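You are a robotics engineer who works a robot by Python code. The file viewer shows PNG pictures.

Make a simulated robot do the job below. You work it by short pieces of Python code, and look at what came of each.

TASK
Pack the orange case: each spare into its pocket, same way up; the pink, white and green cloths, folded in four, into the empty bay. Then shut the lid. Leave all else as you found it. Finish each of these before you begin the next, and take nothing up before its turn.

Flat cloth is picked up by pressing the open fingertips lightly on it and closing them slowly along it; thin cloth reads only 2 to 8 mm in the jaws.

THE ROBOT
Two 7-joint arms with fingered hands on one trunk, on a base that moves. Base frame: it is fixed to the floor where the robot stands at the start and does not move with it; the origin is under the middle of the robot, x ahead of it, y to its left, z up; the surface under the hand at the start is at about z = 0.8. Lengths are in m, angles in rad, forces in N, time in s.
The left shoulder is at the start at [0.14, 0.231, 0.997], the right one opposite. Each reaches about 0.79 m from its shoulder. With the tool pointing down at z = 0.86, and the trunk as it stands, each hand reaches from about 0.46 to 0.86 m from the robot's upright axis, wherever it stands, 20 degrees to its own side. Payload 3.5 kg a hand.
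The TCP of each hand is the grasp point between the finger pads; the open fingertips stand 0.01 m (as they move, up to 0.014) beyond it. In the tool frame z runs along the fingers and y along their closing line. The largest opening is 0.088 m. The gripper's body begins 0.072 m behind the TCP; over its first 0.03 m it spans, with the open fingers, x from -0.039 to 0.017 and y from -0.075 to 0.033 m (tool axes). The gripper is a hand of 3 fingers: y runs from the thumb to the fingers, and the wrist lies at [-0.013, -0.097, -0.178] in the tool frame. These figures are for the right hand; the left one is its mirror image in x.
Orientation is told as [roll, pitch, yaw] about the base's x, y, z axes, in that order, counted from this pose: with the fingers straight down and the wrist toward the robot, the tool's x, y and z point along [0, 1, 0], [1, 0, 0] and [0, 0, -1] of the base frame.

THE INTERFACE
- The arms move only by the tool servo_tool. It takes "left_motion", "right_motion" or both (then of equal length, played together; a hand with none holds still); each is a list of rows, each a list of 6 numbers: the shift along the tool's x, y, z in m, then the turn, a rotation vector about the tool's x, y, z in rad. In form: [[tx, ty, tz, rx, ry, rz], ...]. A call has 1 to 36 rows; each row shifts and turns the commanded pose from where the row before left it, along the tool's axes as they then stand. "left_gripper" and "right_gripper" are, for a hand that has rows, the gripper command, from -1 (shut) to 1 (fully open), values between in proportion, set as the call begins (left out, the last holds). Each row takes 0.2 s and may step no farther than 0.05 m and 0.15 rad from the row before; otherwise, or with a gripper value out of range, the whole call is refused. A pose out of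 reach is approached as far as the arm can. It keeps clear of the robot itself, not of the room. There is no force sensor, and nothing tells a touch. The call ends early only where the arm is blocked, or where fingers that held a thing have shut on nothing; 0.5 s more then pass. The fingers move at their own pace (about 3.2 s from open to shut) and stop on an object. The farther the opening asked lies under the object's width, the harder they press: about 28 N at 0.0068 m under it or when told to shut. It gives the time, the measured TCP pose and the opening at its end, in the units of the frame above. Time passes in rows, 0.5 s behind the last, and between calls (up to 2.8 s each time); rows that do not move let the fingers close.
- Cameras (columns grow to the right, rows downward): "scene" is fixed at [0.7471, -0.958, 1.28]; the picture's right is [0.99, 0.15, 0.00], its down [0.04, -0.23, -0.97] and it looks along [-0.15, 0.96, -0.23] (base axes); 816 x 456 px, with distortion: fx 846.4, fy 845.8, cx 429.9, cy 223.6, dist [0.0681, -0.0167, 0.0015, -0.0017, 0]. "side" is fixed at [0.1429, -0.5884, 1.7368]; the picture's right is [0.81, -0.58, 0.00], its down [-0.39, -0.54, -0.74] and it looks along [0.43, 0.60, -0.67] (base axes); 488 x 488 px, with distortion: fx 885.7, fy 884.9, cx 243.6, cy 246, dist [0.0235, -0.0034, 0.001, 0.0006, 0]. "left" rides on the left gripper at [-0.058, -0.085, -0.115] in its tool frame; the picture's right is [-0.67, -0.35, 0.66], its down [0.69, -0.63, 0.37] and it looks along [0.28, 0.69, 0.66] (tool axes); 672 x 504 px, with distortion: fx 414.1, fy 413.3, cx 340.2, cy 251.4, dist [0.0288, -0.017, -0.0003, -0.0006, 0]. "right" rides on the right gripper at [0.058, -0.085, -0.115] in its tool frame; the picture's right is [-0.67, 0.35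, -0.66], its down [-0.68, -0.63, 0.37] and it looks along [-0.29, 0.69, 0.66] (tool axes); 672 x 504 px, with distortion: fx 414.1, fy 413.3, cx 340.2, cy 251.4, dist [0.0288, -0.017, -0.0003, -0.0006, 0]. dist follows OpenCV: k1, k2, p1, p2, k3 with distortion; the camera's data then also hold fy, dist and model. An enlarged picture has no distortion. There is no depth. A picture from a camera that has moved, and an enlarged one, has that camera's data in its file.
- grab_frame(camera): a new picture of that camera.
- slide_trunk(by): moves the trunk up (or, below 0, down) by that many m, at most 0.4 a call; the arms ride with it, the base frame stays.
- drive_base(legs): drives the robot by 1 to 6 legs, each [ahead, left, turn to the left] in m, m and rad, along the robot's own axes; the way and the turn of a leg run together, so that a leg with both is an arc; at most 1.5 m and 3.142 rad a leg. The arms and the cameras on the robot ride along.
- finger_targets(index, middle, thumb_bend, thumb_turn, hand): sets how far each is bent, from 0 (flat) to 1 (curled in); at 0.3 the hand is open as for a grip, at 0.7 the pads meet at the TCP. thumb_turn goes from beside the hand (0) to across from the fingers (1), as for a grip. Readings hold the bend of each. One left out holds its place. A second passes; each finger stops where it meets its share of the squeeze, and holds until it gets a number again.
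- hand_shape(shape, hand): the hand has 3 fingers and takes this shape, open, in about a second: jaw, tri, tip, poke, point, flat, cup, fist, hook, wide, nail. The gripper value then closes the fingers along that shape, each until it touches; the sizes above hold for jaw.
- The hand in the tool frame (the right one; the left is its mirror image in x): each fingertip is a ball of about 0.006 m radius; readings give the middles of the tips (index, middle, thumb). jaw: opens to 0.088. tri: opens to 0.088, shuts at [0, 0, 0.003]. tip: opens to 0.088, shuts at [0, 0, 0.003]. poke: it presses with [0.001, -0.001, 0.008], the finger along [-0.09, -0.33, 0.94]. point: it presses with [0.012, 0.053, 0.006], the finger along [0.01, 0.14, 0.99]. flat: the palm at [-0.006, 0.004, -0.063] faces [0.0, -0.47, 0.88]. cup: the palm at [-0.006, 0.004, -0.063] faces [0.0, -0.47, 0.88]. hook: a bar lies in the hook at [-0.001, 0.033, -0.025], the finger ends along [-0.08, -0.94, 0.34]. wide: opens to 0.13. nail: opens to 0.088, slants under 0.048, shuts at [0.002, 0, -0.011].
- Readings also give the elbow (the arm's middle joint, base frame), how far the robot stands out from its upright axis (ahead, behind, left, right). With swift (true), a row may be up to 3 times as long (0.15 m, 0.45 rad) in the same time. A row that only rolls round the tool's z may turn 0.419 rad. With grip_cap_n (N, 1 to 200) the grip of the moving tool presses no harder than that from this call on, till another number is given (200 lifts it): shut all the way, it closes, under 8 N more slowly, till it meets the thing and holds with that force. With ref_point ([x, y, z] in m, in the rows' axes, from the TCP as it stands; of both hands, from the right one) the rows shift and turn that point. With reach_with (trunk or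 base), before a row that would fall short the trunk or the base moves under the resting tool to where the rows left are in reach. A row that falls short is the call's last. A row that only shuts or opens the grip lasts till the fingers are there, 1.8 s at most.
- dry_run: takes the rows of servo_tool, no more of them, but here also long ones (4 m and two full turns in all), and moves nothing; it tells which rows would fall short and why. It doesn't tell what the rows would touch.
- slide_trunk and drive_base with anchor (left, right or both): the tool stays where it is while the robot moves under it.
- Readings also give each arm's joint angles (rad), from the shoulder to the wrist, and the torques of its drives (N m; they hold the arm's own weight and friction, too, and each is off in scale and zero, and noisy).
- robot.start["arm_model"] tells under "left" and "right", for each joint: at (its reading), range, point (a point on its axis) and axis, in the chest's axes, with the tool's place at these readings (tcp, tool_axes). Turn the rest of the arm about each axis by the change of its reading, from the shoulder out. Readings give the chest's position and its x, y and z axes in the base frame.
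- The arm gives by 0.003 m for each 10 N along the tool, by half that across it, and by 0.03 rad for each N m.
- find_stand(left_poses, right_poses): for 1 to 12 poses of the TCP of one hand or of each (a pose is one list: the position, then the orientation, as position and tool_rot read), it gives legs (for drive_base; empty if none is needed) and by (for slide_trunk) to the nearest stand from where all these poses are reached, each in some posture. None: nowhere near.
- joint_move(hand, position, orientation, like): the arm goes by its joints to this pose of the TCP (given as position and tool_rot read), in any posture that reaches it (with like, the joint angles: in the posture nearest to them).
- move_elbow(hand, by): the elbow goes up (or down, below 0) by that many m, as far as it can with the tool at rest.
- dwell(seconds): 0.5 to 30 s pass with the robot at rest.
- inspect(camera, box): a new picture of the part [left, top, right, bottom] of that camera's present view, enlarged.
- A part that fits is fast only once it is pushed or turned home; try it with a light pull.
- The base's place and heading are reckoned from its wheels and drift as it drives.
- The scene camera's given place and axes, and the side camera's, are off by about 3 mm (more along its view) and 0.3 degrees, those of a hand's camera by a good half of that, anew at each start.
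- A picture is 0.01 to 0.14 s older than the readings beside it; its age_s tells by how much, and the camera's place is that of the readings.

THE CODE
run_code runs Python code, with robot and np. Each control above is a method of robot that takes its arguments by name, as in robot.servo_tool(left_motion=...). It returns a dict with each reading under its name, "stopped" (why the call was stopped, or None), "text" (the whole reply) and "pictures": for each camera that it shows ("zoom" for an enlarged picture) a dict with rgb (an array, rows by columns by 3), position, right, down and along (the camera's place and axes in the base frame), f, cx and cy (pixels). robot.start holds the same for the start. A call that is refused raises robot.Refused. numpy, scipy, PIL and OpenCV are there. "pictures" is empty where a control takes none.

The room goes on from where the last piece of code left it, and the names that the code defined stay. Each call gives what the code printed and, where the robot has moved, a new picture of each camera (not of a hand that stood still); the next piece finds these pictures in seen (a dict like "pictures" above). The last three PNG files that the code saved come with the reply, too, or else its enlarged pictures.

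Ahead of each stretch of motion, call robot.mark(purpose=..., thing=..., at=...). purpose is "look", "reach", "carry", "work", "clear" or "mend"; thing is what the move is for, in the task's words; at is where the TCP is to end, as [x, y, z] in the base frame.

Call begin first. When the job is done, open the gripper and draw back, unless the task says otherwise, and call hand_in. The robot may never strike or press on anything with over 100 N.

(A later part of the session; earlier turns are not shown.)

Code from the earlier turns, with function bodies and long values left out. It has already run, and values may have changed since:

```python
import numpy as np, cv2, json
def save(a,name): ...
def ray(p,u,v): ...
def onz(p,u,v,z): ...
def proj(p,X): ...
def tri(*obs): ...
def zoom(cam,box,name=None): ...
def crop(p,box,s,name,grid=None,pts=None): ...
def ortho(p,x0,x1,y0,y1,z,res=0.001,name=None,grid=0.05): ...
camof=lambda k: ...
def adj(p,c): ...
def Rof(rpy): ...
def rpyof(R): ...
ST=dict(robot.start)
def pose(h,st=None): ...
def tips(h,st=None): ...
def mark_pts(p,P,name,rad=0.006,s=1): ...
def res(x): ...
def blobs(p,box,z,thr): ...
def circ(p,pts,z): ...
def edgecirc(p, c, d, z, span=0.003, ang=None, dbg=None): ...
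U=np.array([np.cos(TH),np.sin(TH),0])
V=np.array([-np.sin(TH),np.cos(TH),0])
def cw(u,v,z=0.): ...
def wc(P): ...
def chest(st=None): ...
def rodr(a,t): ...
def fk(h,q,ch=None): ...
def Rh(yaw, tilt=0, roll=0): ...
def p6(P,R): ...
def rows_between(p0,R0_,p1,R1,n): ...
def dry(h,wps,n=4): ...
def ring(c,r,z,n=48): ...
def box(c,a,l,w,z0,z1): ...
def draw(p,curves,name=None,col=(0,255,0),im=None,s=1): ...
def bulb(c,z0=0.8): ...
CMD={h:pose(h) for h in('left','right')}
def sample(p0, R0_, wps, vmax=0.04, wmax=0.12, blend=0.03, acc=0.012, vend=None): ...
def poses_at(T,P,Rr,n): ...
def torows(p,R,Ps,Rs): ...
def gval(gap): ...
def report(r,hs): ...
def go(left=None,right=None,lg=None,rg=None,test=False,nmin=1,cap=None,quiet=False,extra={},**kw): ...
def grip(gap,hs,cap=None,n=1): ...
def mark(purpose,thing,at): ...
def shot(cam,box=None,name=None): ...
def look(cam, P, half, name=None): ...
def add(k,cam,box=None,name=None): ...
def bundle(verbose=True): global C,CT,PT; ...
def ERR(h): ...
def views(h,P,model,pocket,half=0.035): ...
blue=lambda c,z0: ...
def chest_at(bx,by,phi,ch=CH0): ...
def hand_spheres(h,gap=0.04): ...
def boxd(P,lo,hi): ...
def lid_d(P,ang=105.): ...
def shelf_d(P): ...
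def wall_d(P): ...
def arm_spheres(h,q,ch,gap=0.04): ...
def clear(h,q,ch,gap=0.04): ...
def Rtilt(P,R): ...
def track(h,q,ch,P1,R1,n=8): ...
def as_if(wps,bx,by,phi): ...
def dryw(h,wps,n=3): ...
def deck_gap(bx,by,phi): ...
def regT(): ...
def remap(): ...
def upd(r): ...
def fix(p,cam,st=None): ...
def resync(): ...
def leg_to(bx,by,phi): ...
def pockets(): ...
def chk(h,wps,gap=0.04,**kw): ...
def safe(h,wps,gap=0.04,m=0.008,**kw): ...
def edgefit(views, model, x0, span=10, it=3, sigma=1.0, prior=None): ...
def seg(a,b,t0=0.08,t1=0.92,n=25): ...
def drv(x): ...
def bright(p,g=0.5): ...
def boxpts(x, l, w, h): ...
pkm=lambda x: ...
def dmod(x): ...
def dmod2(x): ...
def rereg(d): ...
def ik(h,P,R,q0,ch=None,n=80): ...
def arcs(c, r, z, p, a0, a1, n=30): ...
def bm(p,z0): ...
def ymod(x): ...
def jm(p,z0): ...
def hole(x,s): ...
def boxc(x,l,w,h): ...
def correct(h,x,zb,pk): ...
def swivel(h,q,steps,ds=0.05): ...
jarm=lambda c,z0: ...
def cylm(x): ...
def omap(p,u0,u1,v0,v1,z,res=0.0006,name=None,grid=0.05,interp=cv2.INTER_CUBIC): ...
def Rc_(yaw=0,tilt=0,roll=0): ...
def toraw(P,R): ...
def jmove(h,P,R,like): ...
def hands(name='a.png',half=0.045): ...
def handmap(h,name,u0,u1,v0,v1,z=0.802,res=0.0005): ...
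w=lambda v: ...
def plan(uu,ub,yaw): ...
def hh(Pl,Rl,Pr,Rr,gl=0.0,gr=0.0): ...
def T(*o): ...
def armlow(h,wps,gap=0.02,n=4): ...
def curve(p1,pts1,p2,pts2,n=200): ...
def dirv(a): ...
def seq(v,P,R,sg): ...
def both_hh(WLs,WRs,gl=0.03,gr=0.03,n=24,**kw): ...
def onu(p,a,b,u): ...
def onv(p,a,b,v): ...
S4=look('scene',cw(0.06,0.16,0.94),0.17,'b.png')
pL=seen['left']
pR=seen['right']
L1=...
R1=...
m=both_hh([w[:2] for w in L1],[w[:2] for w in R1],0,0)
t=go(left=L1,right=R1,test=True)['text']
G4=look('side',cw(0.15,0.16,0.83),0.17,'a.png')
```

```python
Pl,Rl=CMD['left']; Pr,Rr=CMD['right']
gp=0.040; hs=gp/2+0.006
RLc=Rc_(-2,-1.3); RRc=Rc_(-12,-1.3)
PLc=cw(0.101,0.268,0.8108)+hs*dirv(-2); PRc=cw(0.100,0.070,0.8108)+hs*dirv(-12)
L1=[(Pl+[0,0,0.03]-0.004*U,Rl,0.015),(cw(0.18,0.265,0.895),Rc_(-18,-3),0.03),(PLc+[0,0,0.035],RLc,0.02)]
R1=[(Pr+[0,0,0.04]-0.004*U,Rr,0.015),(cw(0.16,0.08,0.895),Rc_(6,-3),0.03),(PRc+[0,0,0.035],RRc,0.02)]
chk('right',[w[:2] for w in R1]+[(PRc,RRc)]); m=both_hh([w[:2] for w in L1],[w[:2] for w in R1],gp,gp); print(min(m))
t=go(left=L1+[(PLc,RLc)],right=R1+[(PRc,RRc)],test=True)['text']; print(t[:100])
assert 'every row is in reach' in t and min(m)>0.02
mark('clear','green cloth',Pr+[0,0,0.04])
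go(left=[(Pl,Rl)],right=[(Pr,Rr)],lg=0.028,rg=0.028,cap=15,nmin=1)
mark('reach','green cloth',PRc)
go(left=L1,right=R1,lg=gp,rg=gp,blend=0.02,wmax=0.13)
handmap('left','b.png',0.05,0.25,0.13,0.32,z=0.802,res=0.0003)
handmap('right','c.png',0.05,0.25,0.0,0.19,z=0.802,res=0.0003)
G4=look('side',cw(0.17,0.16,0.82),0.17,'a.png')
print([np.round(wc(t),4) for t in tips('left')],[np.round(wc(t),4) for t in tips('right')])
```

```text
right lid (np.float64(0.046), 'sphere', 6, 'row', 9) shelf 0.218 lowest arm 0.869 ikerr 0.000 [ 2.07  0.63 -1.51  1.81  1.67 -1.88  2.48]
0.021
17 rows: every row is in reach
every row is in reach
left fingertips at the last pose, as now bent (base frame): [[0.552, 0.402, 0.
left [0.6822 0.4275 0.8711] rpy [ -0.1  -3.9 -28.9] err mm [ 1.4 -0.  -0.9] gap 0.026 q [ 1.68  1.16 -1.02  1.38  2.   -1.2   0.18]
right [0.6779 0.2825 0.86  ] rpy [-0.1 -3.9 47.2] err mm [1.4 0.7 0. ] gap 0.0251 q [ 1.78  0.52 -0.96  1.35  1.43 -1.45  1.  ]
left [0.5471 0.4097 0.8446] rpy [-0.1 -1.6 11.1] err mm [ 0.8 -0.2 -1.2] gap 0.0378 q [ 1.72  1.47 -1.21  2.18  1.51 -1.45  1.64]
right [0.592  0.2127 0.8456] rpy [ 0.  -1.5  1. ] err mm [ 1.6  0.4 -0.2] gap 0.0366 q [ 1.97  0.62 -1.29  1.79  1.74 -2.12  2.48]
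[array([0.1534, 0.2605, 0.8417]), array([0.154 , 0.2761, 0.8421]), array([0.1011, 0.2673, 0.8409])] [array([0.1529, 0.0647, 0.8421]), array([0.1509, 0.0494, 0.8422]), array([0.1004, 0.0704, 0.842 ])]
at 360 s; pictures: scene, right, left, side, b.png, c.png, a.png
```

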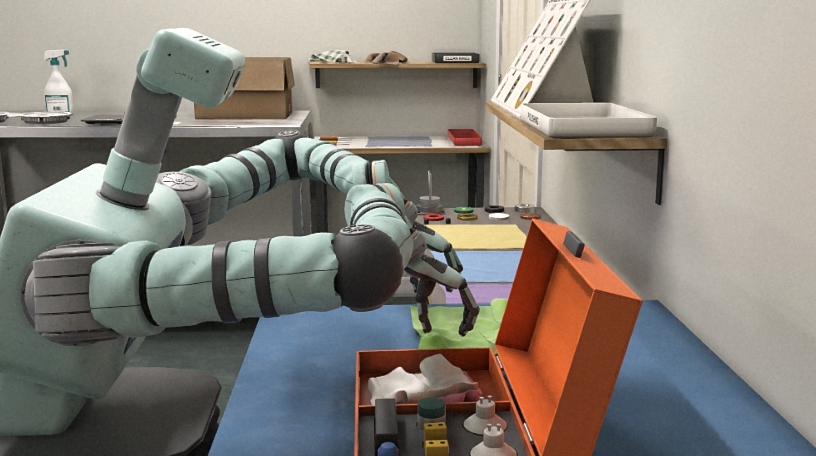

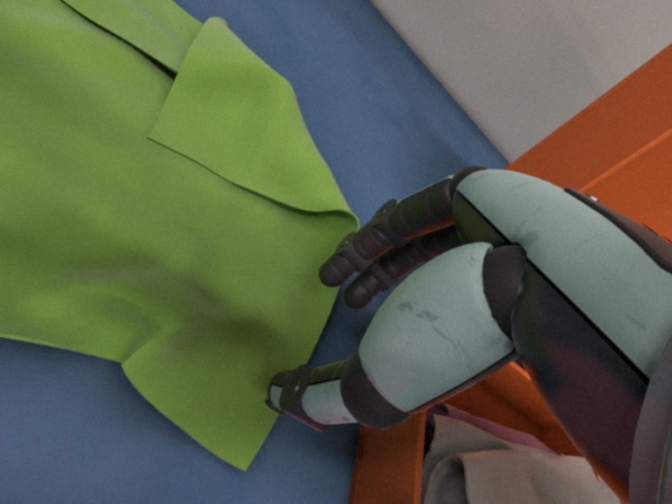

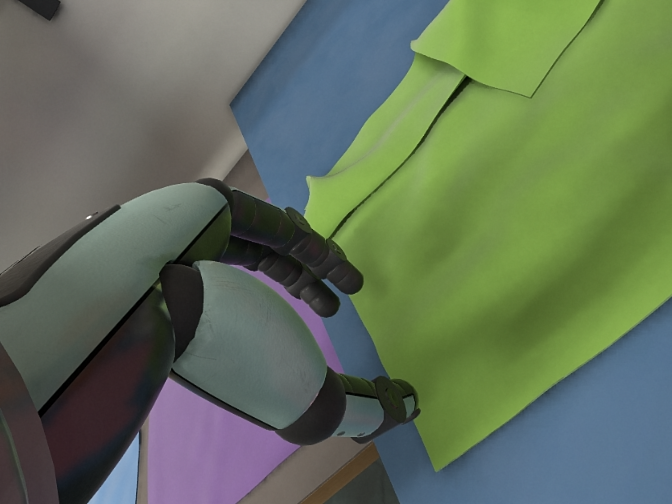

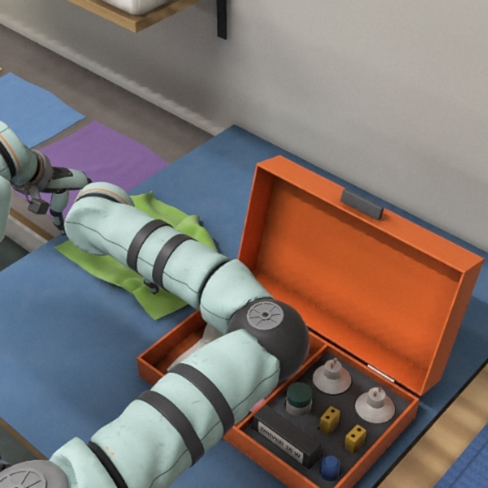

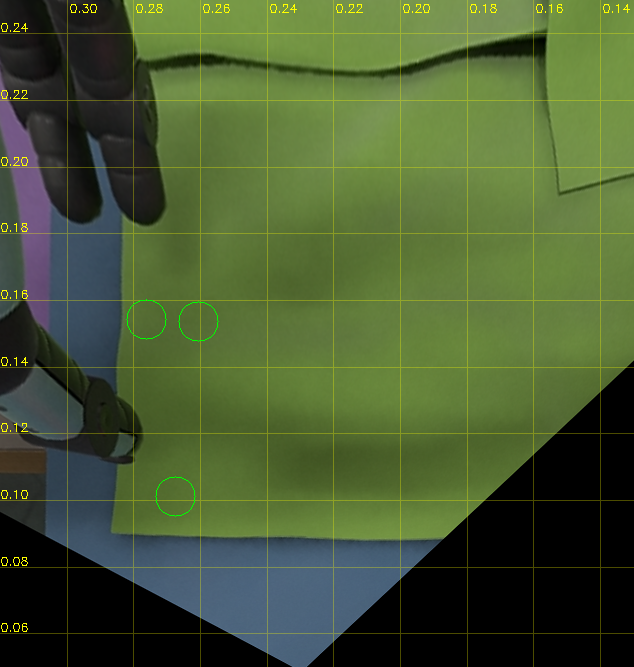

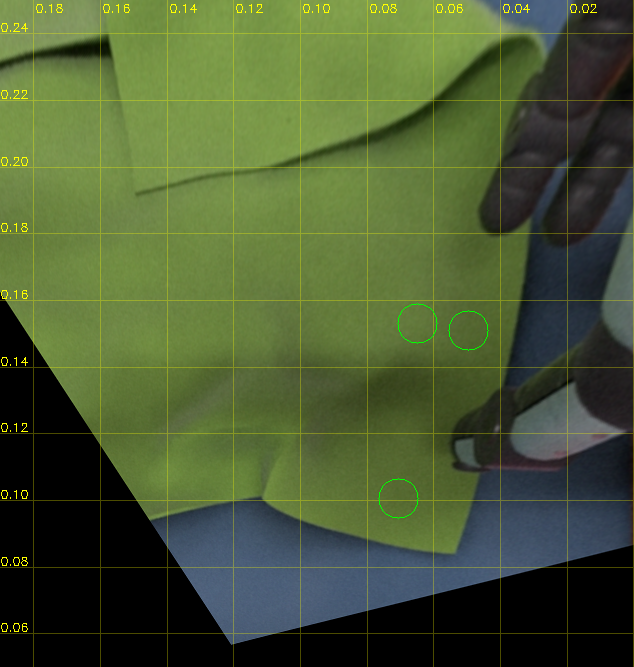

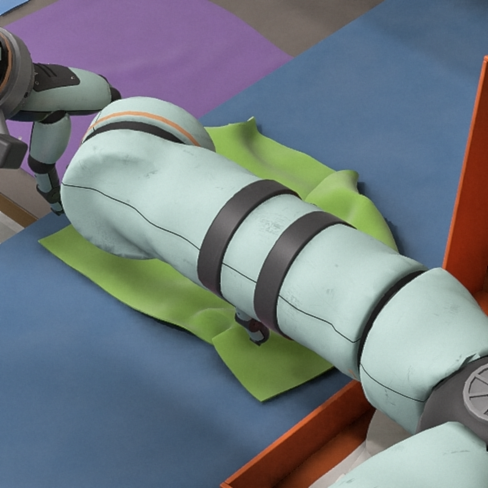

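```python
PLc=PLc-0.002*V; PLc[2]=0.8108; PRc=PRc-0.001*V; PRc[2]=0.8099
mark('reach','green cloth',PRc)
go(left=[(PLc,RLc,0.009)],right=[(PRc,RRc,0.009)],lg=0.042,rg=0.042,acc=0.006)
print(ERR('left'),ERR('right'))
try:
    go(left=[(PLc,RLc)],right=[(PRc,RRc)],lg=0,rg=0,cap=10,nmin=1)
except RuntimeError as e: print(e)
if max(ST['left_finger_gap'],ST['right_finger_gap'])>0.012: grip(0,['left','right'],cap=10)
print(ST['left_fingertips'],ST['right_fingertips'],ST['time_s'])
look('left',PLc,0.05,'a.png'); look('right',PRc,0.05,'b.png')
```

```text
left [0.5469 0.4071 0.8112] rpy [-0.1 -1.6 11. ] err mm [ 0.1 -0.9  0.4] gap 0.0409 q [ 1.68  1.44 -1.28  2.19  1.39 -1.39  1.68]
right [0.5917 0.2119 0.8114] rpy [ 0.  -1.5  1.1] err mm [1.1 0.6 1.5] gap 0.0403 q [ 1.9   0.6  -1.32  1.8   1.64 -2.08  2.48]
[ 0.00013715 -0.00088377  0.0004    ] [0.00112243 0.00059935 0.0015    ]
left [0.5479 0.4071 0.8111] rpy [-0.2 -1.5 11. ] err mm [ 1.1 -0.9  0.3] gap 0.0 q [ 1.68  1.44 -1.27  2.19  1.4  -1.39  1.68]
right [0.5921 0.2116 0.8101] rpy [ 0.  -1.5  1.1] err mm [1.5 0.3 0.2] gap 0.0 q [ 1.9   0.6  -1.32  1.8   1.64 -2.08  2.49]
[[-0.0041, 0.0021, 0.0036], [0.0103, -0.0008, 0.0018], [0.0012, -0.0094, 0.0019]] [[0.0068, -0.0055, 0.0015], [-0.0092, -0.0048, 0.0023], [0.0, -0.0099, 0.0016]] 363.9
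at 364 s; pictures: scene, right, left, side, a.png, b.png
```

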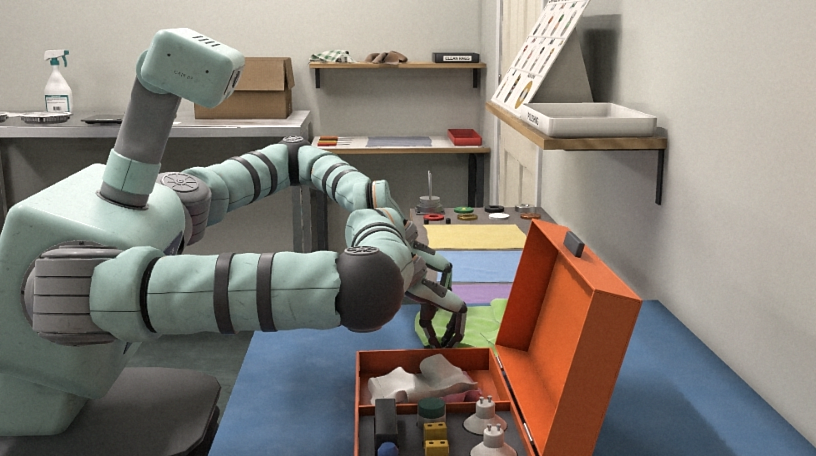

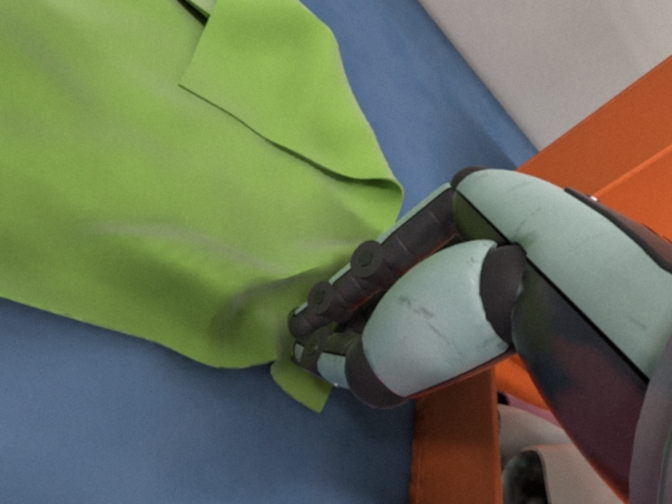

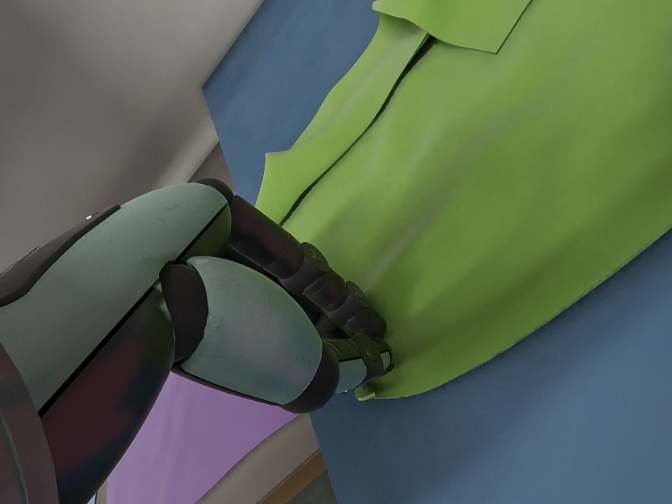

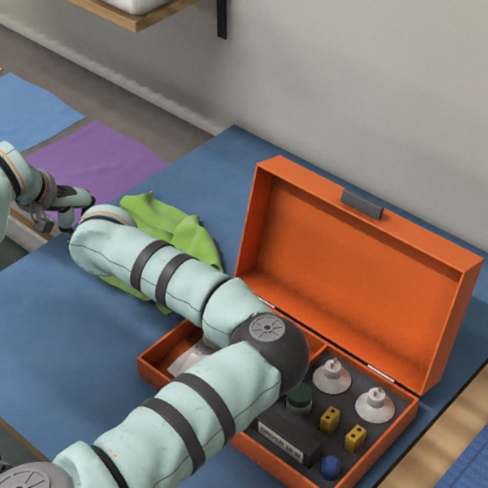

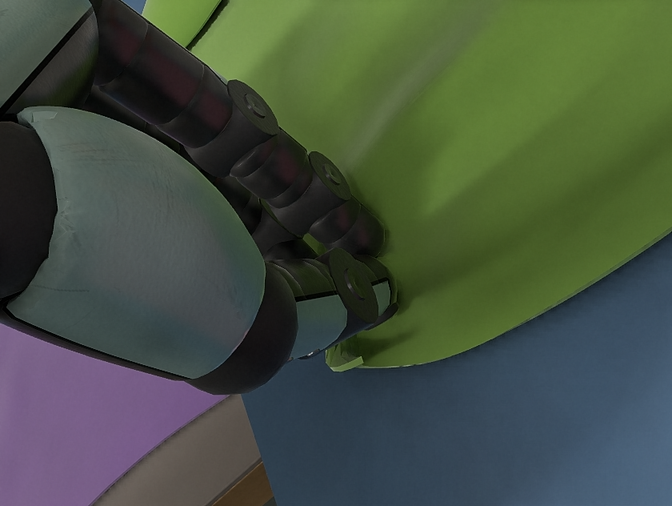

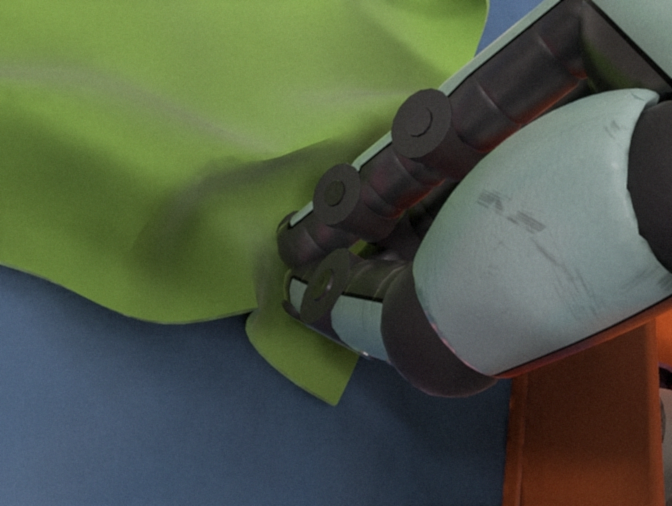

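```python
mark('work','green cloth',cw(0.07,0.268,1.045))
try:
    go(left=[(PLc+[0,0,0.03],RLc,0.008)],right=[(PRc+[0,0,0.03]-0.003*V,Rc_(-10,-1.3),0.008)],cap=7,acc=0.006)
except RuntimeError as e: print(e)
print(ST['left_fingertips'],ST['right_fingertips'],ST['time_s'])
look('left',CMD['left'][0],0.06,'a.png'); look('right',CMD['right'][0],0.06,'b.png'); look('scene',cw(0.13,0.16,0.83),0.07,'c.png')
```

```text
left [0.5476 0.4077 0.8398] rpy [-0.2 -1.4 11. ] err mm [ 0.8 -0.3 -1. ] gap 0.0 q [ 1.74  1.46 -1.25  2.18  1.5  -1.43  1.65]
right [0.5927 0.2093 0.8395] rpy [-0.3 -1.4  2.9] err mm [ 1.4  0.9 -0.4] gap 0.0015 q [ 1.95  0.64 -1.29  1.81  1.71 -2.09  2.44]
[[-0.005, -0.0004, 0.0034], [0.0105, -0.0016, 0.0036], [-0.0002, -0.0069, 0.002]] [[0.0045, 0.0002, 0.0032], [-0.009, -0.0006, 0.0016], [-0.0015, -0.0084, 0.0011]] 365.4
at 365 s; pictures: scene, right, left, side, a.png, b.png, c.png
```

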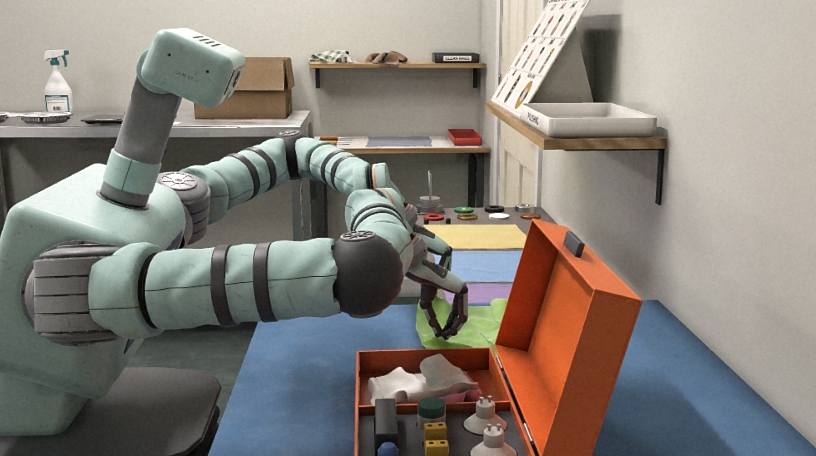

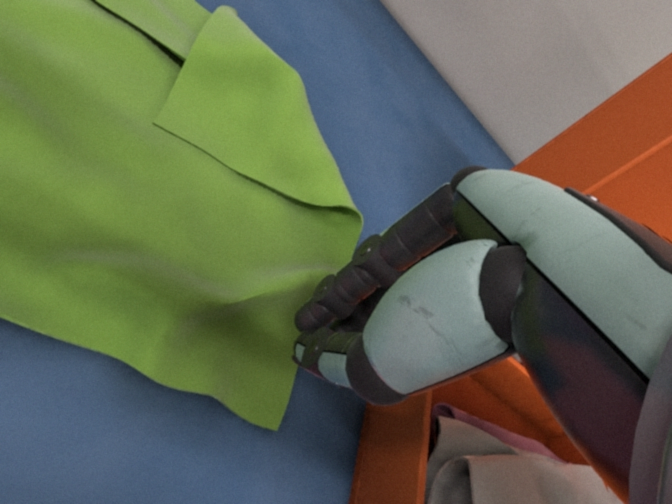

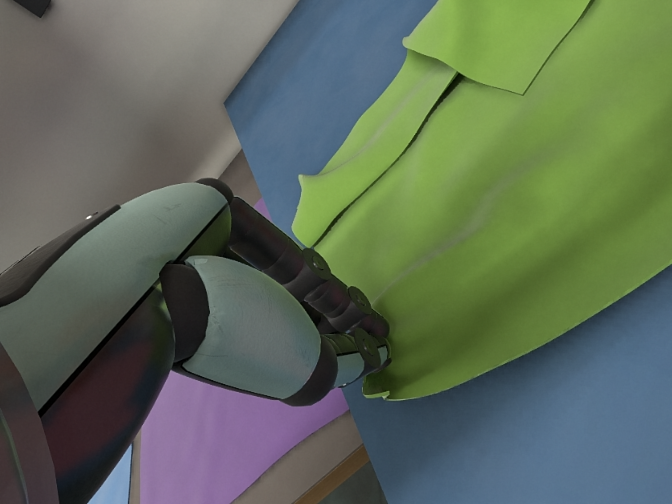

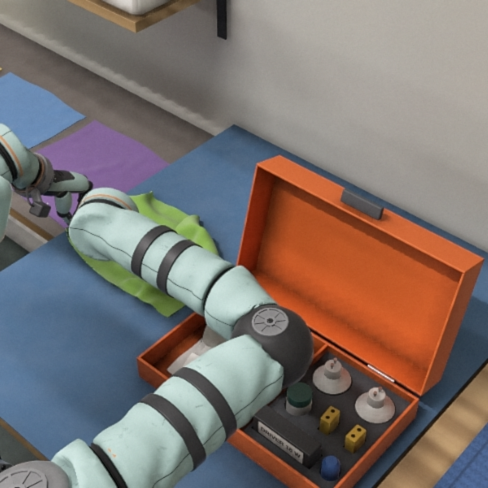

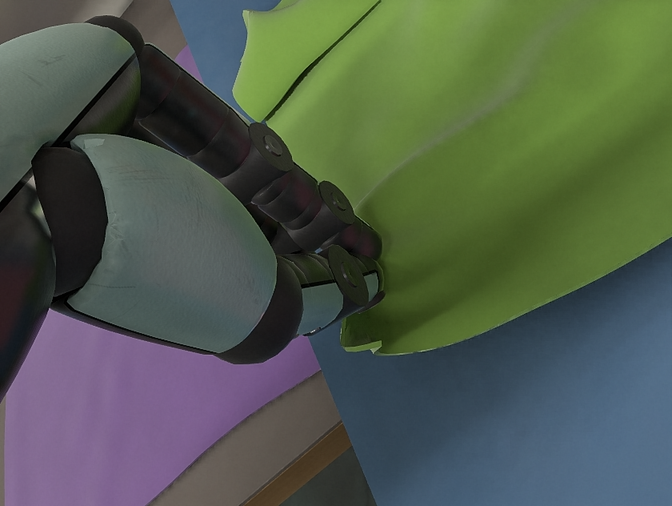

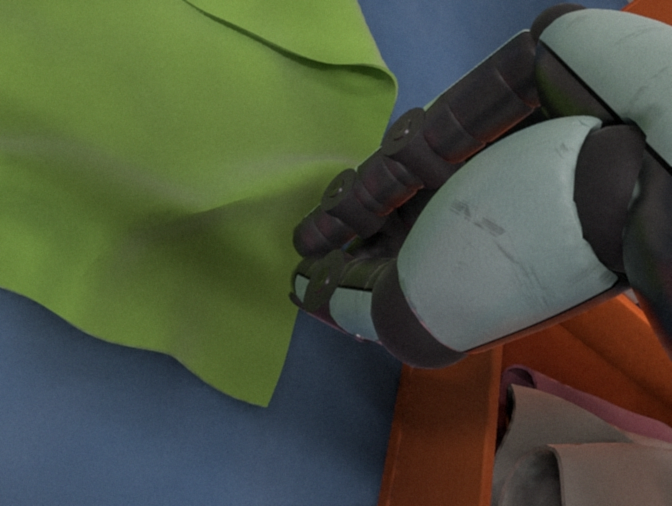

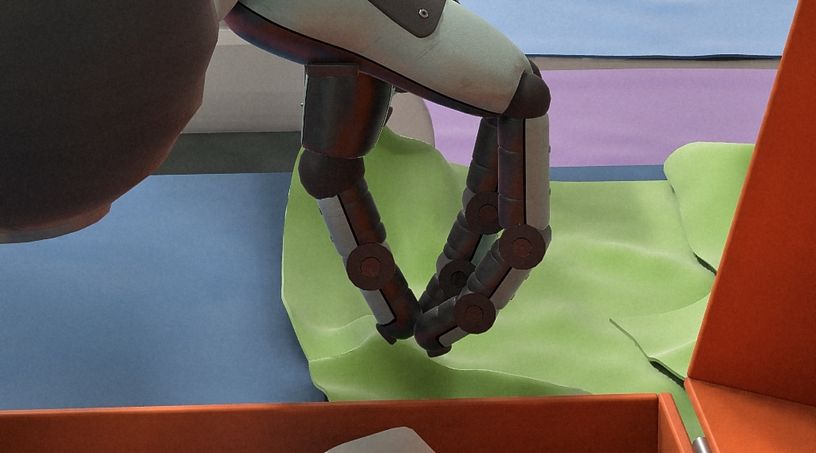

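```python
handmap('right','c.png',0.05,0.25,0.0,0.19,z=0.802,res=0.0003)
look('left',cw(0.13,0.09,0.805),0.07,'a.png')
print([np.round(wc(t),4) for t in tips('right')])
```

```text
[array([0.1281, 0.0655, 0.8363]), array([0.1249, 0.0524, 0.8379]), array([0.1185, 0.0612, 0.8382])]
at 365 s; pictures: c.png, a.png
```

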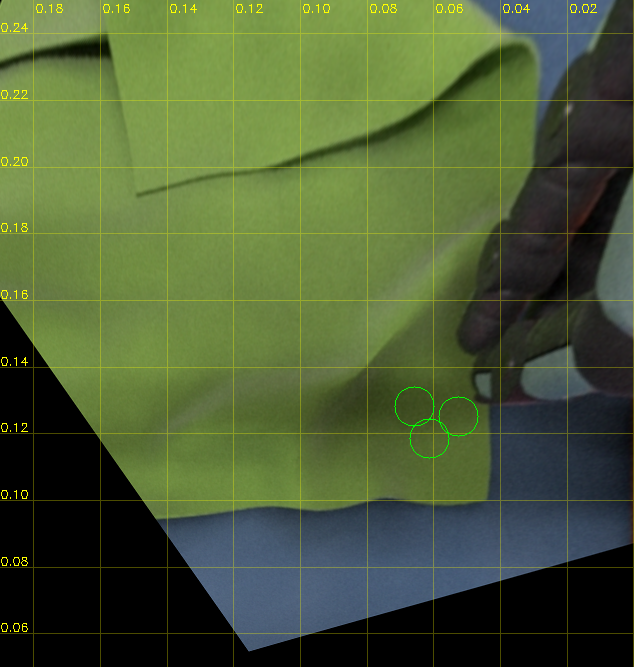

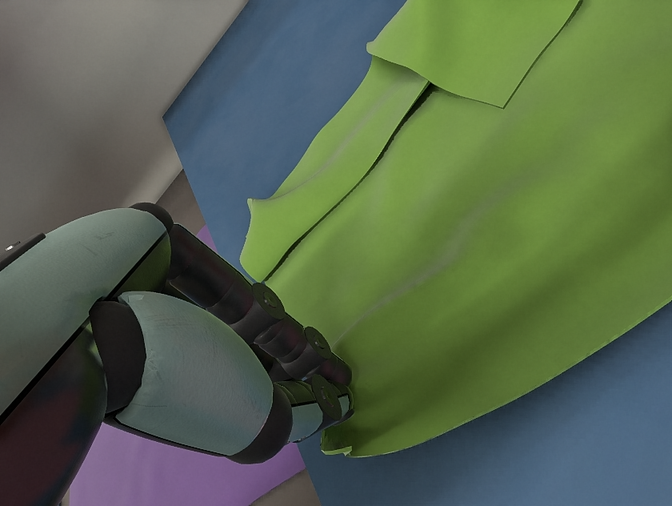

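```python
Pr,Rr=CMD['right']
RRc=Rc_(-4,0); PRc=cw(0.141,0.061,0.8098)
mark('mend','green cloth',PRc)
go(right=[(PRc+[0,0,0.028],RRc,0.006),(PRc,RRc,0.006)],rg=0.054,cap=15,acc=0.004,blend=0.008,nmin=10)
print(ERR('right'),[np.round(wc(t),4) for t in tips('right')])
look('right',PRc,0.055,'a.png')
try:
    go(right=[(PRc+[0,0,-0.0008],RRc)],rg=0,cap=10,nmin=7)
except RuntimeError as e: print(e)
if ST['right_finger_gap']>0.012: grip(0,'right',cap=10)
print(ST['right_fingertips'],ST['time_s'])
look('right',PRc,0.055,'b.png'); look('scene',PRc+[0,0,0.015],0.05,'c.png')
```

```text
right [0.6077 0.2128 0.8104] rpy [ 0.1 -0.1  9.1] err mm [1.4 0.5 0.6] gap 0.053 q [ 1.82  0.63 -1.23  1.78  1.54 -1.98  2.21]
[0.00136969 0.00052508 0.0006    ] [array([0.176 , 0.0636, 0.8075]), array([0.1744, 0.0497, 0.8081]), array([0.1086, 0.0637, 0.8073])]
right [0.6076 0.2131 0.8101] rpy [ 0.2 -0.   9.2] err mm [1.3 0.8 1.1] gap 0.0056 q [ 1.82  0.63 -1.22  1.78  1.54 -1.97  2.21]
[[0.0048, 0.0065, 0.0027], [-0.009, 0.0127, 0.0027], [-0.0011, -0.0052, 0.0022]] 372.4
at 372 s; pictures: scene, right, side, a.png, b.png, c.png
```

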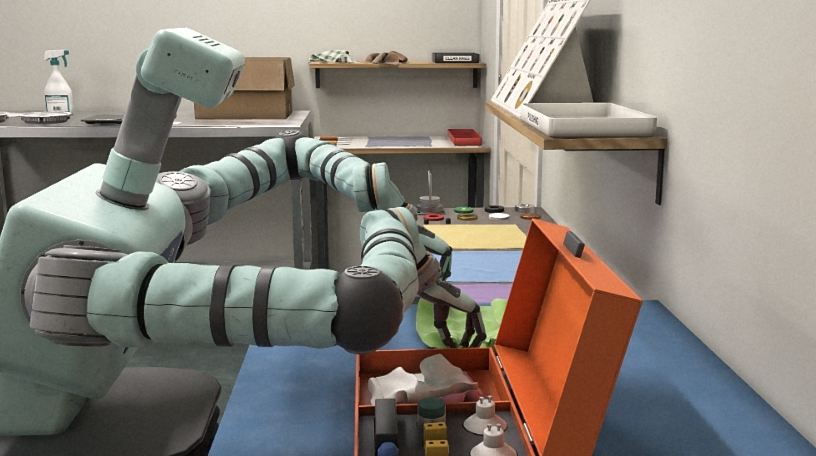

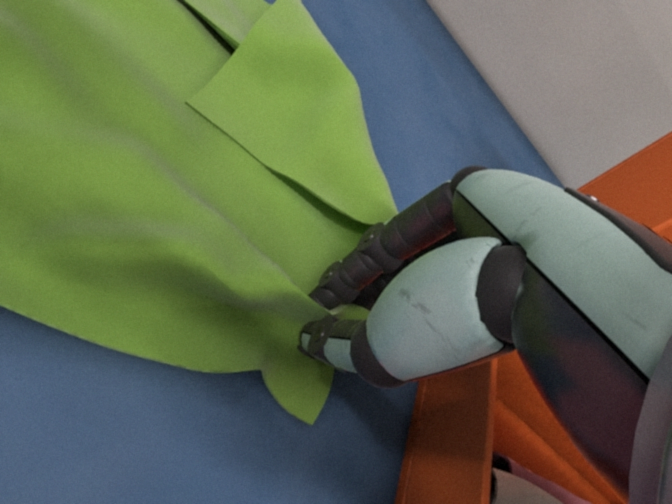

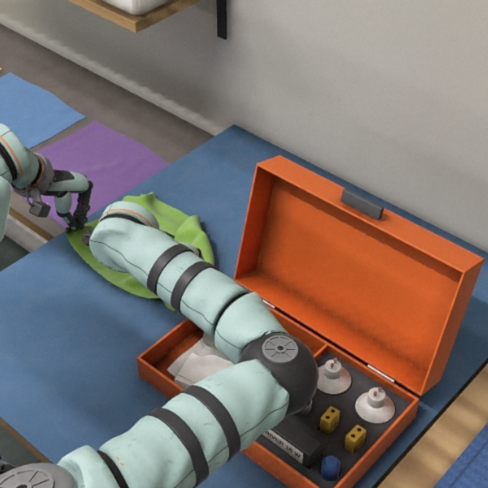

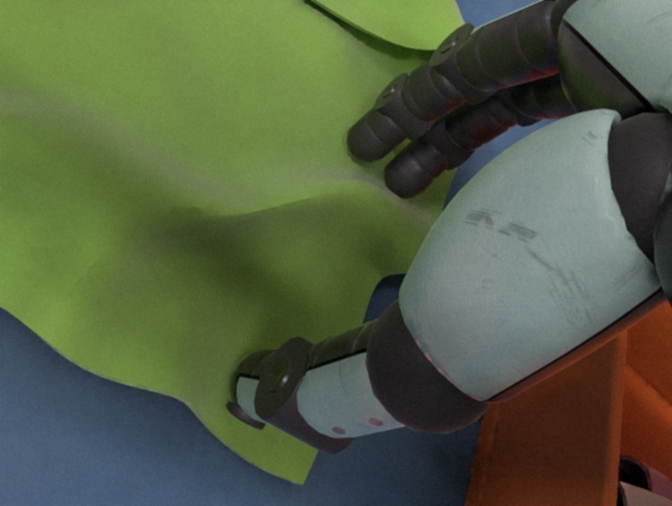

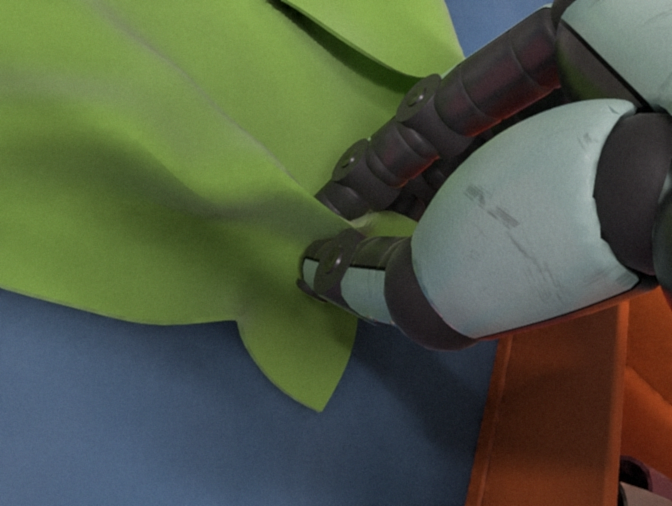

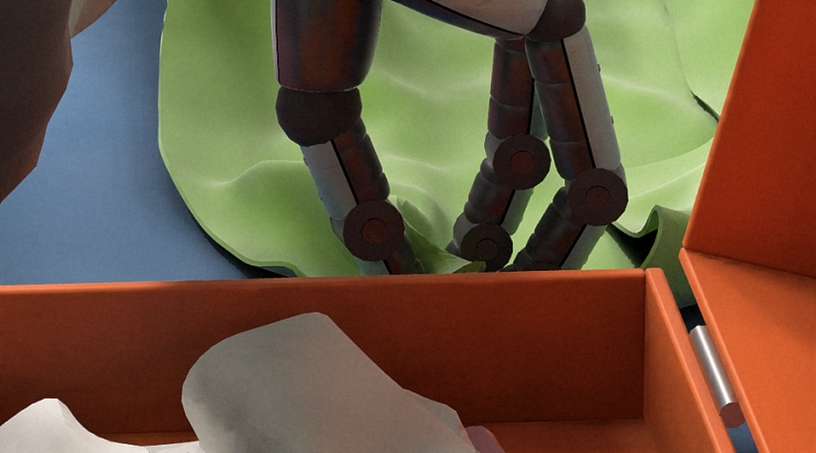

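```python
Pl,Rl=CMD['left']; Pr,Rr=CMD['right']
L1=[(cw(0.128,0.266,0.862),Rc_(-1,-3),0.008),(cw(0.115,0.264,0.96),Rc_(0,-12),0.024),(cw(0.075,0.263,1.05),Rc_(0,-20),0.022)]
R1=[(cw(0.14,0.060,0.845),Rc_(-3,-2),0.008),(cw(0.122,0.057,0.94),Rc_(0,-12),0.024),(cw(0.075,0.056,1.03),Rc_(0,-20),0.022)]
m=both_hh([w[:2] for w in L1],[w[:2] for w in R1],0,0); print(min(m))
t=go(left=L1,right=R1,test=True)['text']; print(t[:100])
assert 'every row is in reach' in t and min(m)>0.015
mark('work','green cloth',L1[-1][0])
go(left=L1,right=R1,cap=7,blend=0.02,acc=0.006)
G4=look('side',cw(0.075,0.16,0.92),0.17,'a.png')
S4=look('scene',cw(0.075,0.16,0.93),0.17,'b.png')
```

```text
0.041
15 rows: every row is in reach
every row is in reach
left fingertips at the last pose, as now bent (base frame): [[0.503, 0.386, 1.
left [0.497  0.3946 1.0493] rpy [ -0.2 -19.6  13. ] err mm [ 0.4  0.3 -0.7] gap 0.0 q [ 2.14  1.62 -1.02  2.31  1.87 -1.78  1.78]
right [0.5442 0.1932 1.0298] rpy [ -0.  -20.   13.1] err mm [ 1.1  0.6 -0.2] gap 0.0037 q [ 2.33  0.8  -1.18  2.04  1.92 -2.24  2.45]
at 377 s; pictures: scene, right, left, side, a.png, b.png
```

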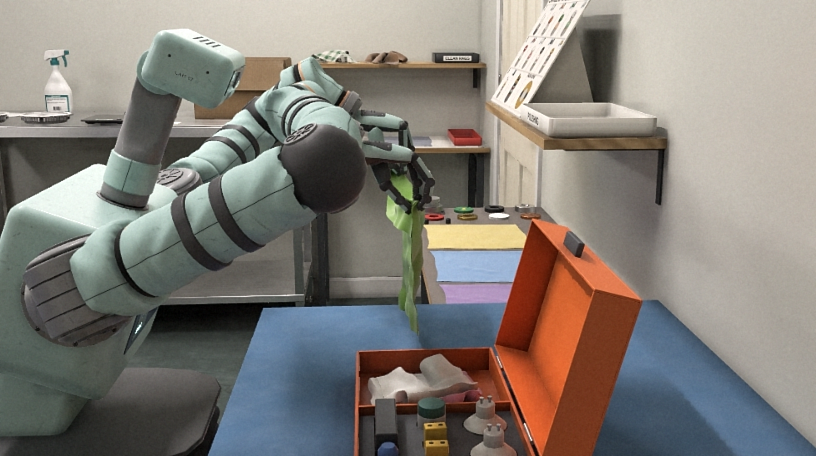

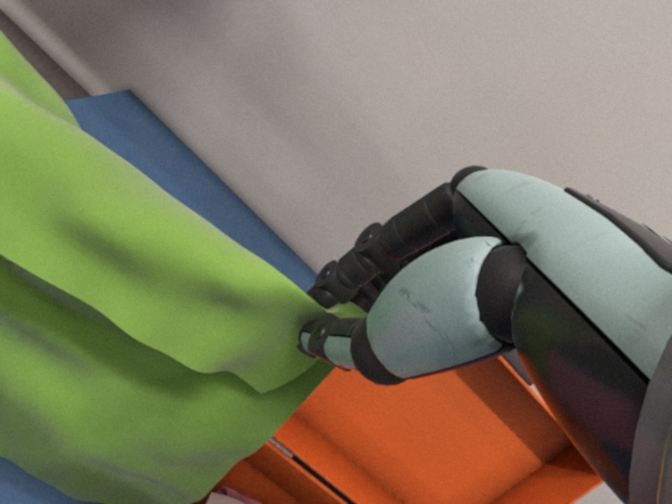

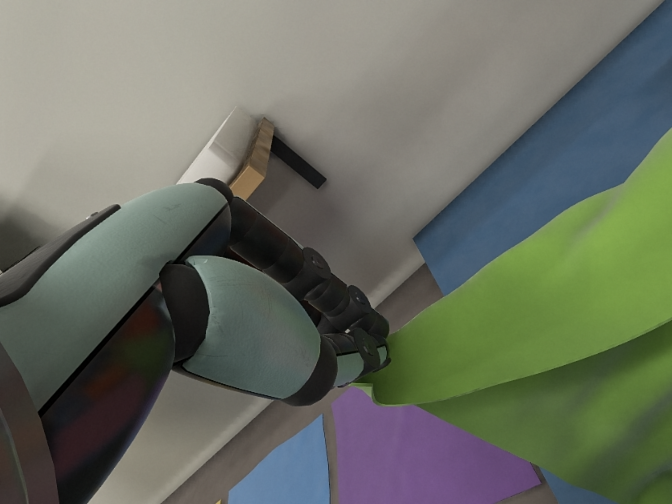

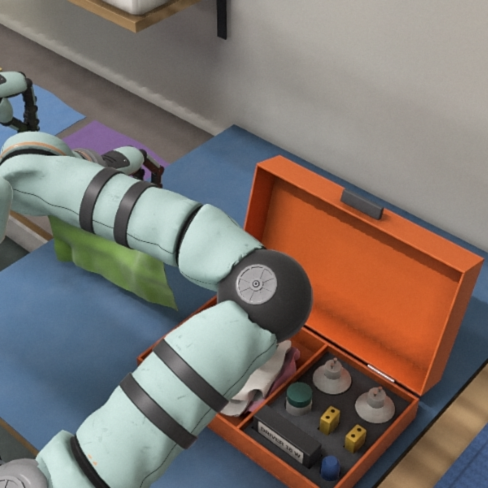

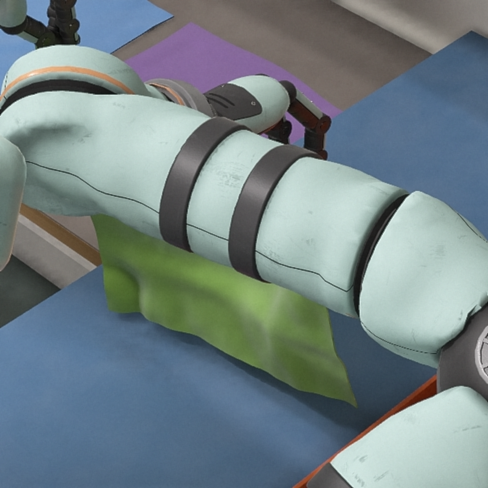

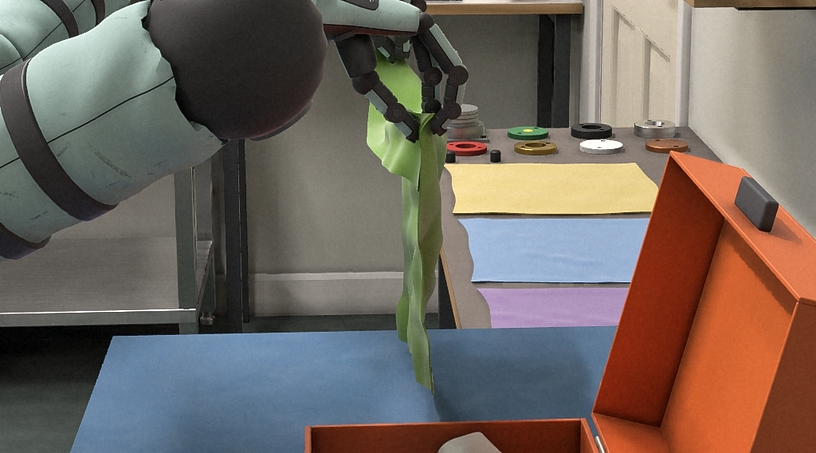

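```python
pL=seen['left']; pR=seen['right']
print('right bottom',T((G4,356,407),(S4,434,397)))
print('left bottom',T((G4,108,308),(S4,398,335)))
for a in [(160,326),(230,358),(300,390)]: print(a,onu(G4,*a,0.072))
print('hem corner R',T((pR,262,393),(S4,416,190)))
print([np.round(wc(t),4) for t in tips('left')],[np.round(wc(t),4) for t in tips('right')])
look('scene',cw(0.07,0.12,1.02),0.06,'a.png'); look('left',CMD['left'][0],0.05,'b.png'); look('right',CMD['right'][0],0.06,'c.png')
```

```text
right bottom (array([0.0851, 0.0122, 0.8517]), array([0.0002, 0.0002]))
left bottom (array([0.0677, 0.2609, 0.8085]), array([0.0042, 0.0042]))
(160, 326) [0.072  0.2069 0.815 ]
(230, 358) [0.072  0.1272 0.8336]
(300, 390) [0.072  0.0535 0.8507]
hem corner R (array([0.0757, 0.044 , 0.9889]), array([0.0006, 0.0006]))
[array([0.0762, 0.2582, 1.046 ]), array([0.0752, 0.2737, 1.0453]), array([0.0697, 0.263 , 1.0451])] [array([0.0837, 0.0628, 1.0282]), array([0.0879, 0.0475, 1.0321]), array([0.073 , 0.0563, 1.0268])]
at 377 s; pictures: a.png, b.png, c.png
```

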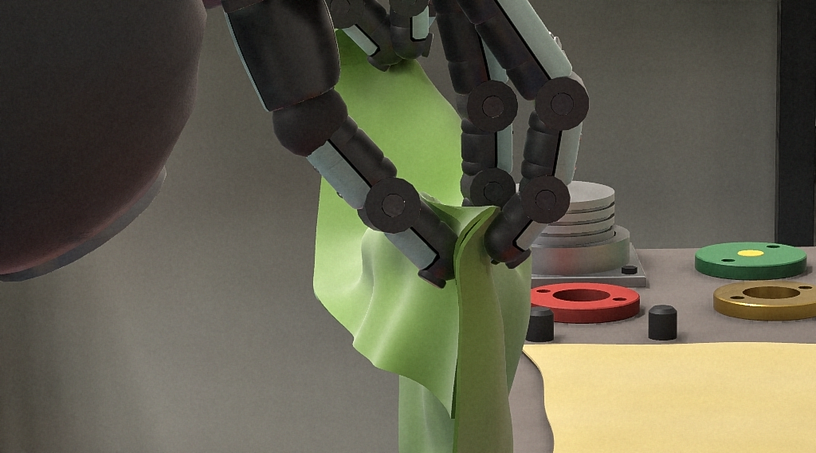

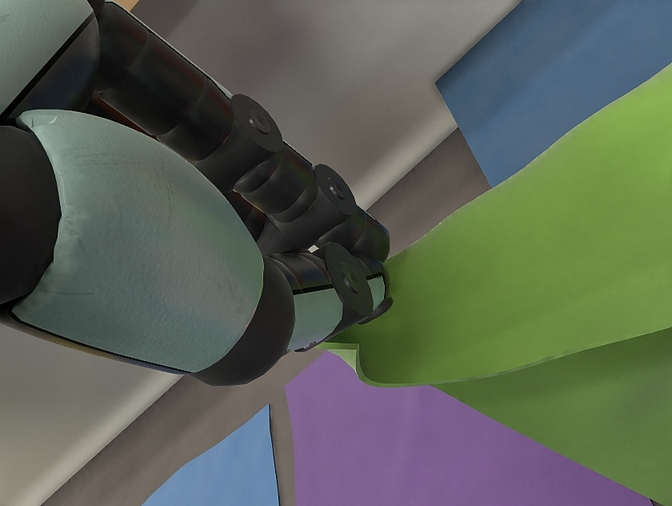

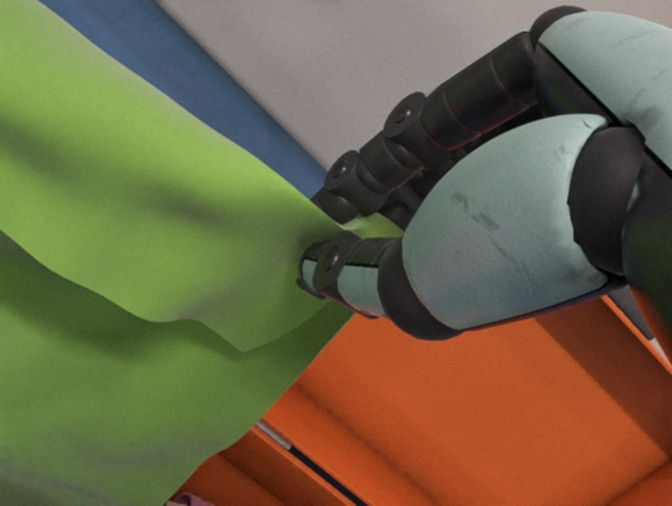

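```python
R1=[(cw(u,0.060,z),Rc_(0,t),s) for u,z,t,s in [(0.075,1.018,-19,0.012),(0.088,0.983,-17,0.016),(0.132,0.958,-14,0.02),(0.172,0.915,-8,0.018)]]
L1=[(cw(u,0.263,z),Rc_(0,t),s) for u,z,t,s in [(0.075,1.076,-20,0.012),(0.088,1.041,-18,0.016),(0.137,1.012,-14,0.02),(0.198,0.948,-8,0.02)]]
chk('right',[w[:2] for w in R1],gap=0.01)
assert 'every row is in reach' in go(left=L1[:1],right=R1[:1],test=True)['text'] and 'every row is in reach' in go(left=L1,right=R1,test=True)['text']
mark('work','green cloth',R1[-1][0])
go(left=L1[:1],right=R1[:1],cap=7,acc=0.006)
G4=look('side',cw(0.075,0.16,0.92),0.17,'a.png')
S4=look('scene',cw(0.075,0.16,0.93),0.17,'b.png')
```

```text
right lid (np.float64(0.041), 'sphere', 6, 'row', 5) shelf 0.282 lowest arm 0.946 ikerr 0.000 [ 2.12  0.73 -1.34  1.73  1.62 -1.8   2.05]
3 rows: every row is in reach
13 rows: every row is in reach
left [0.4975 0.3945 1.0746] rpy [ -0.3 -20.   13.1] err mm [ 0.9  0.2 -1.4] gap 0.0 q [ 2.21  1.6  -1.03  2.25  1.93 -1.82  1.76]
right [0.5435 0.197  1.0172] rpy [ -0.1 -18.8  13.1] err mm [ 1.3  0.5 -0.8] gap 0.0037 q [ 2.29  0.78 -1.17  2.04  1.91 -2.25  2.47]
at 379 s; pictures: scene, right, left, side, a.png, b.png
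```

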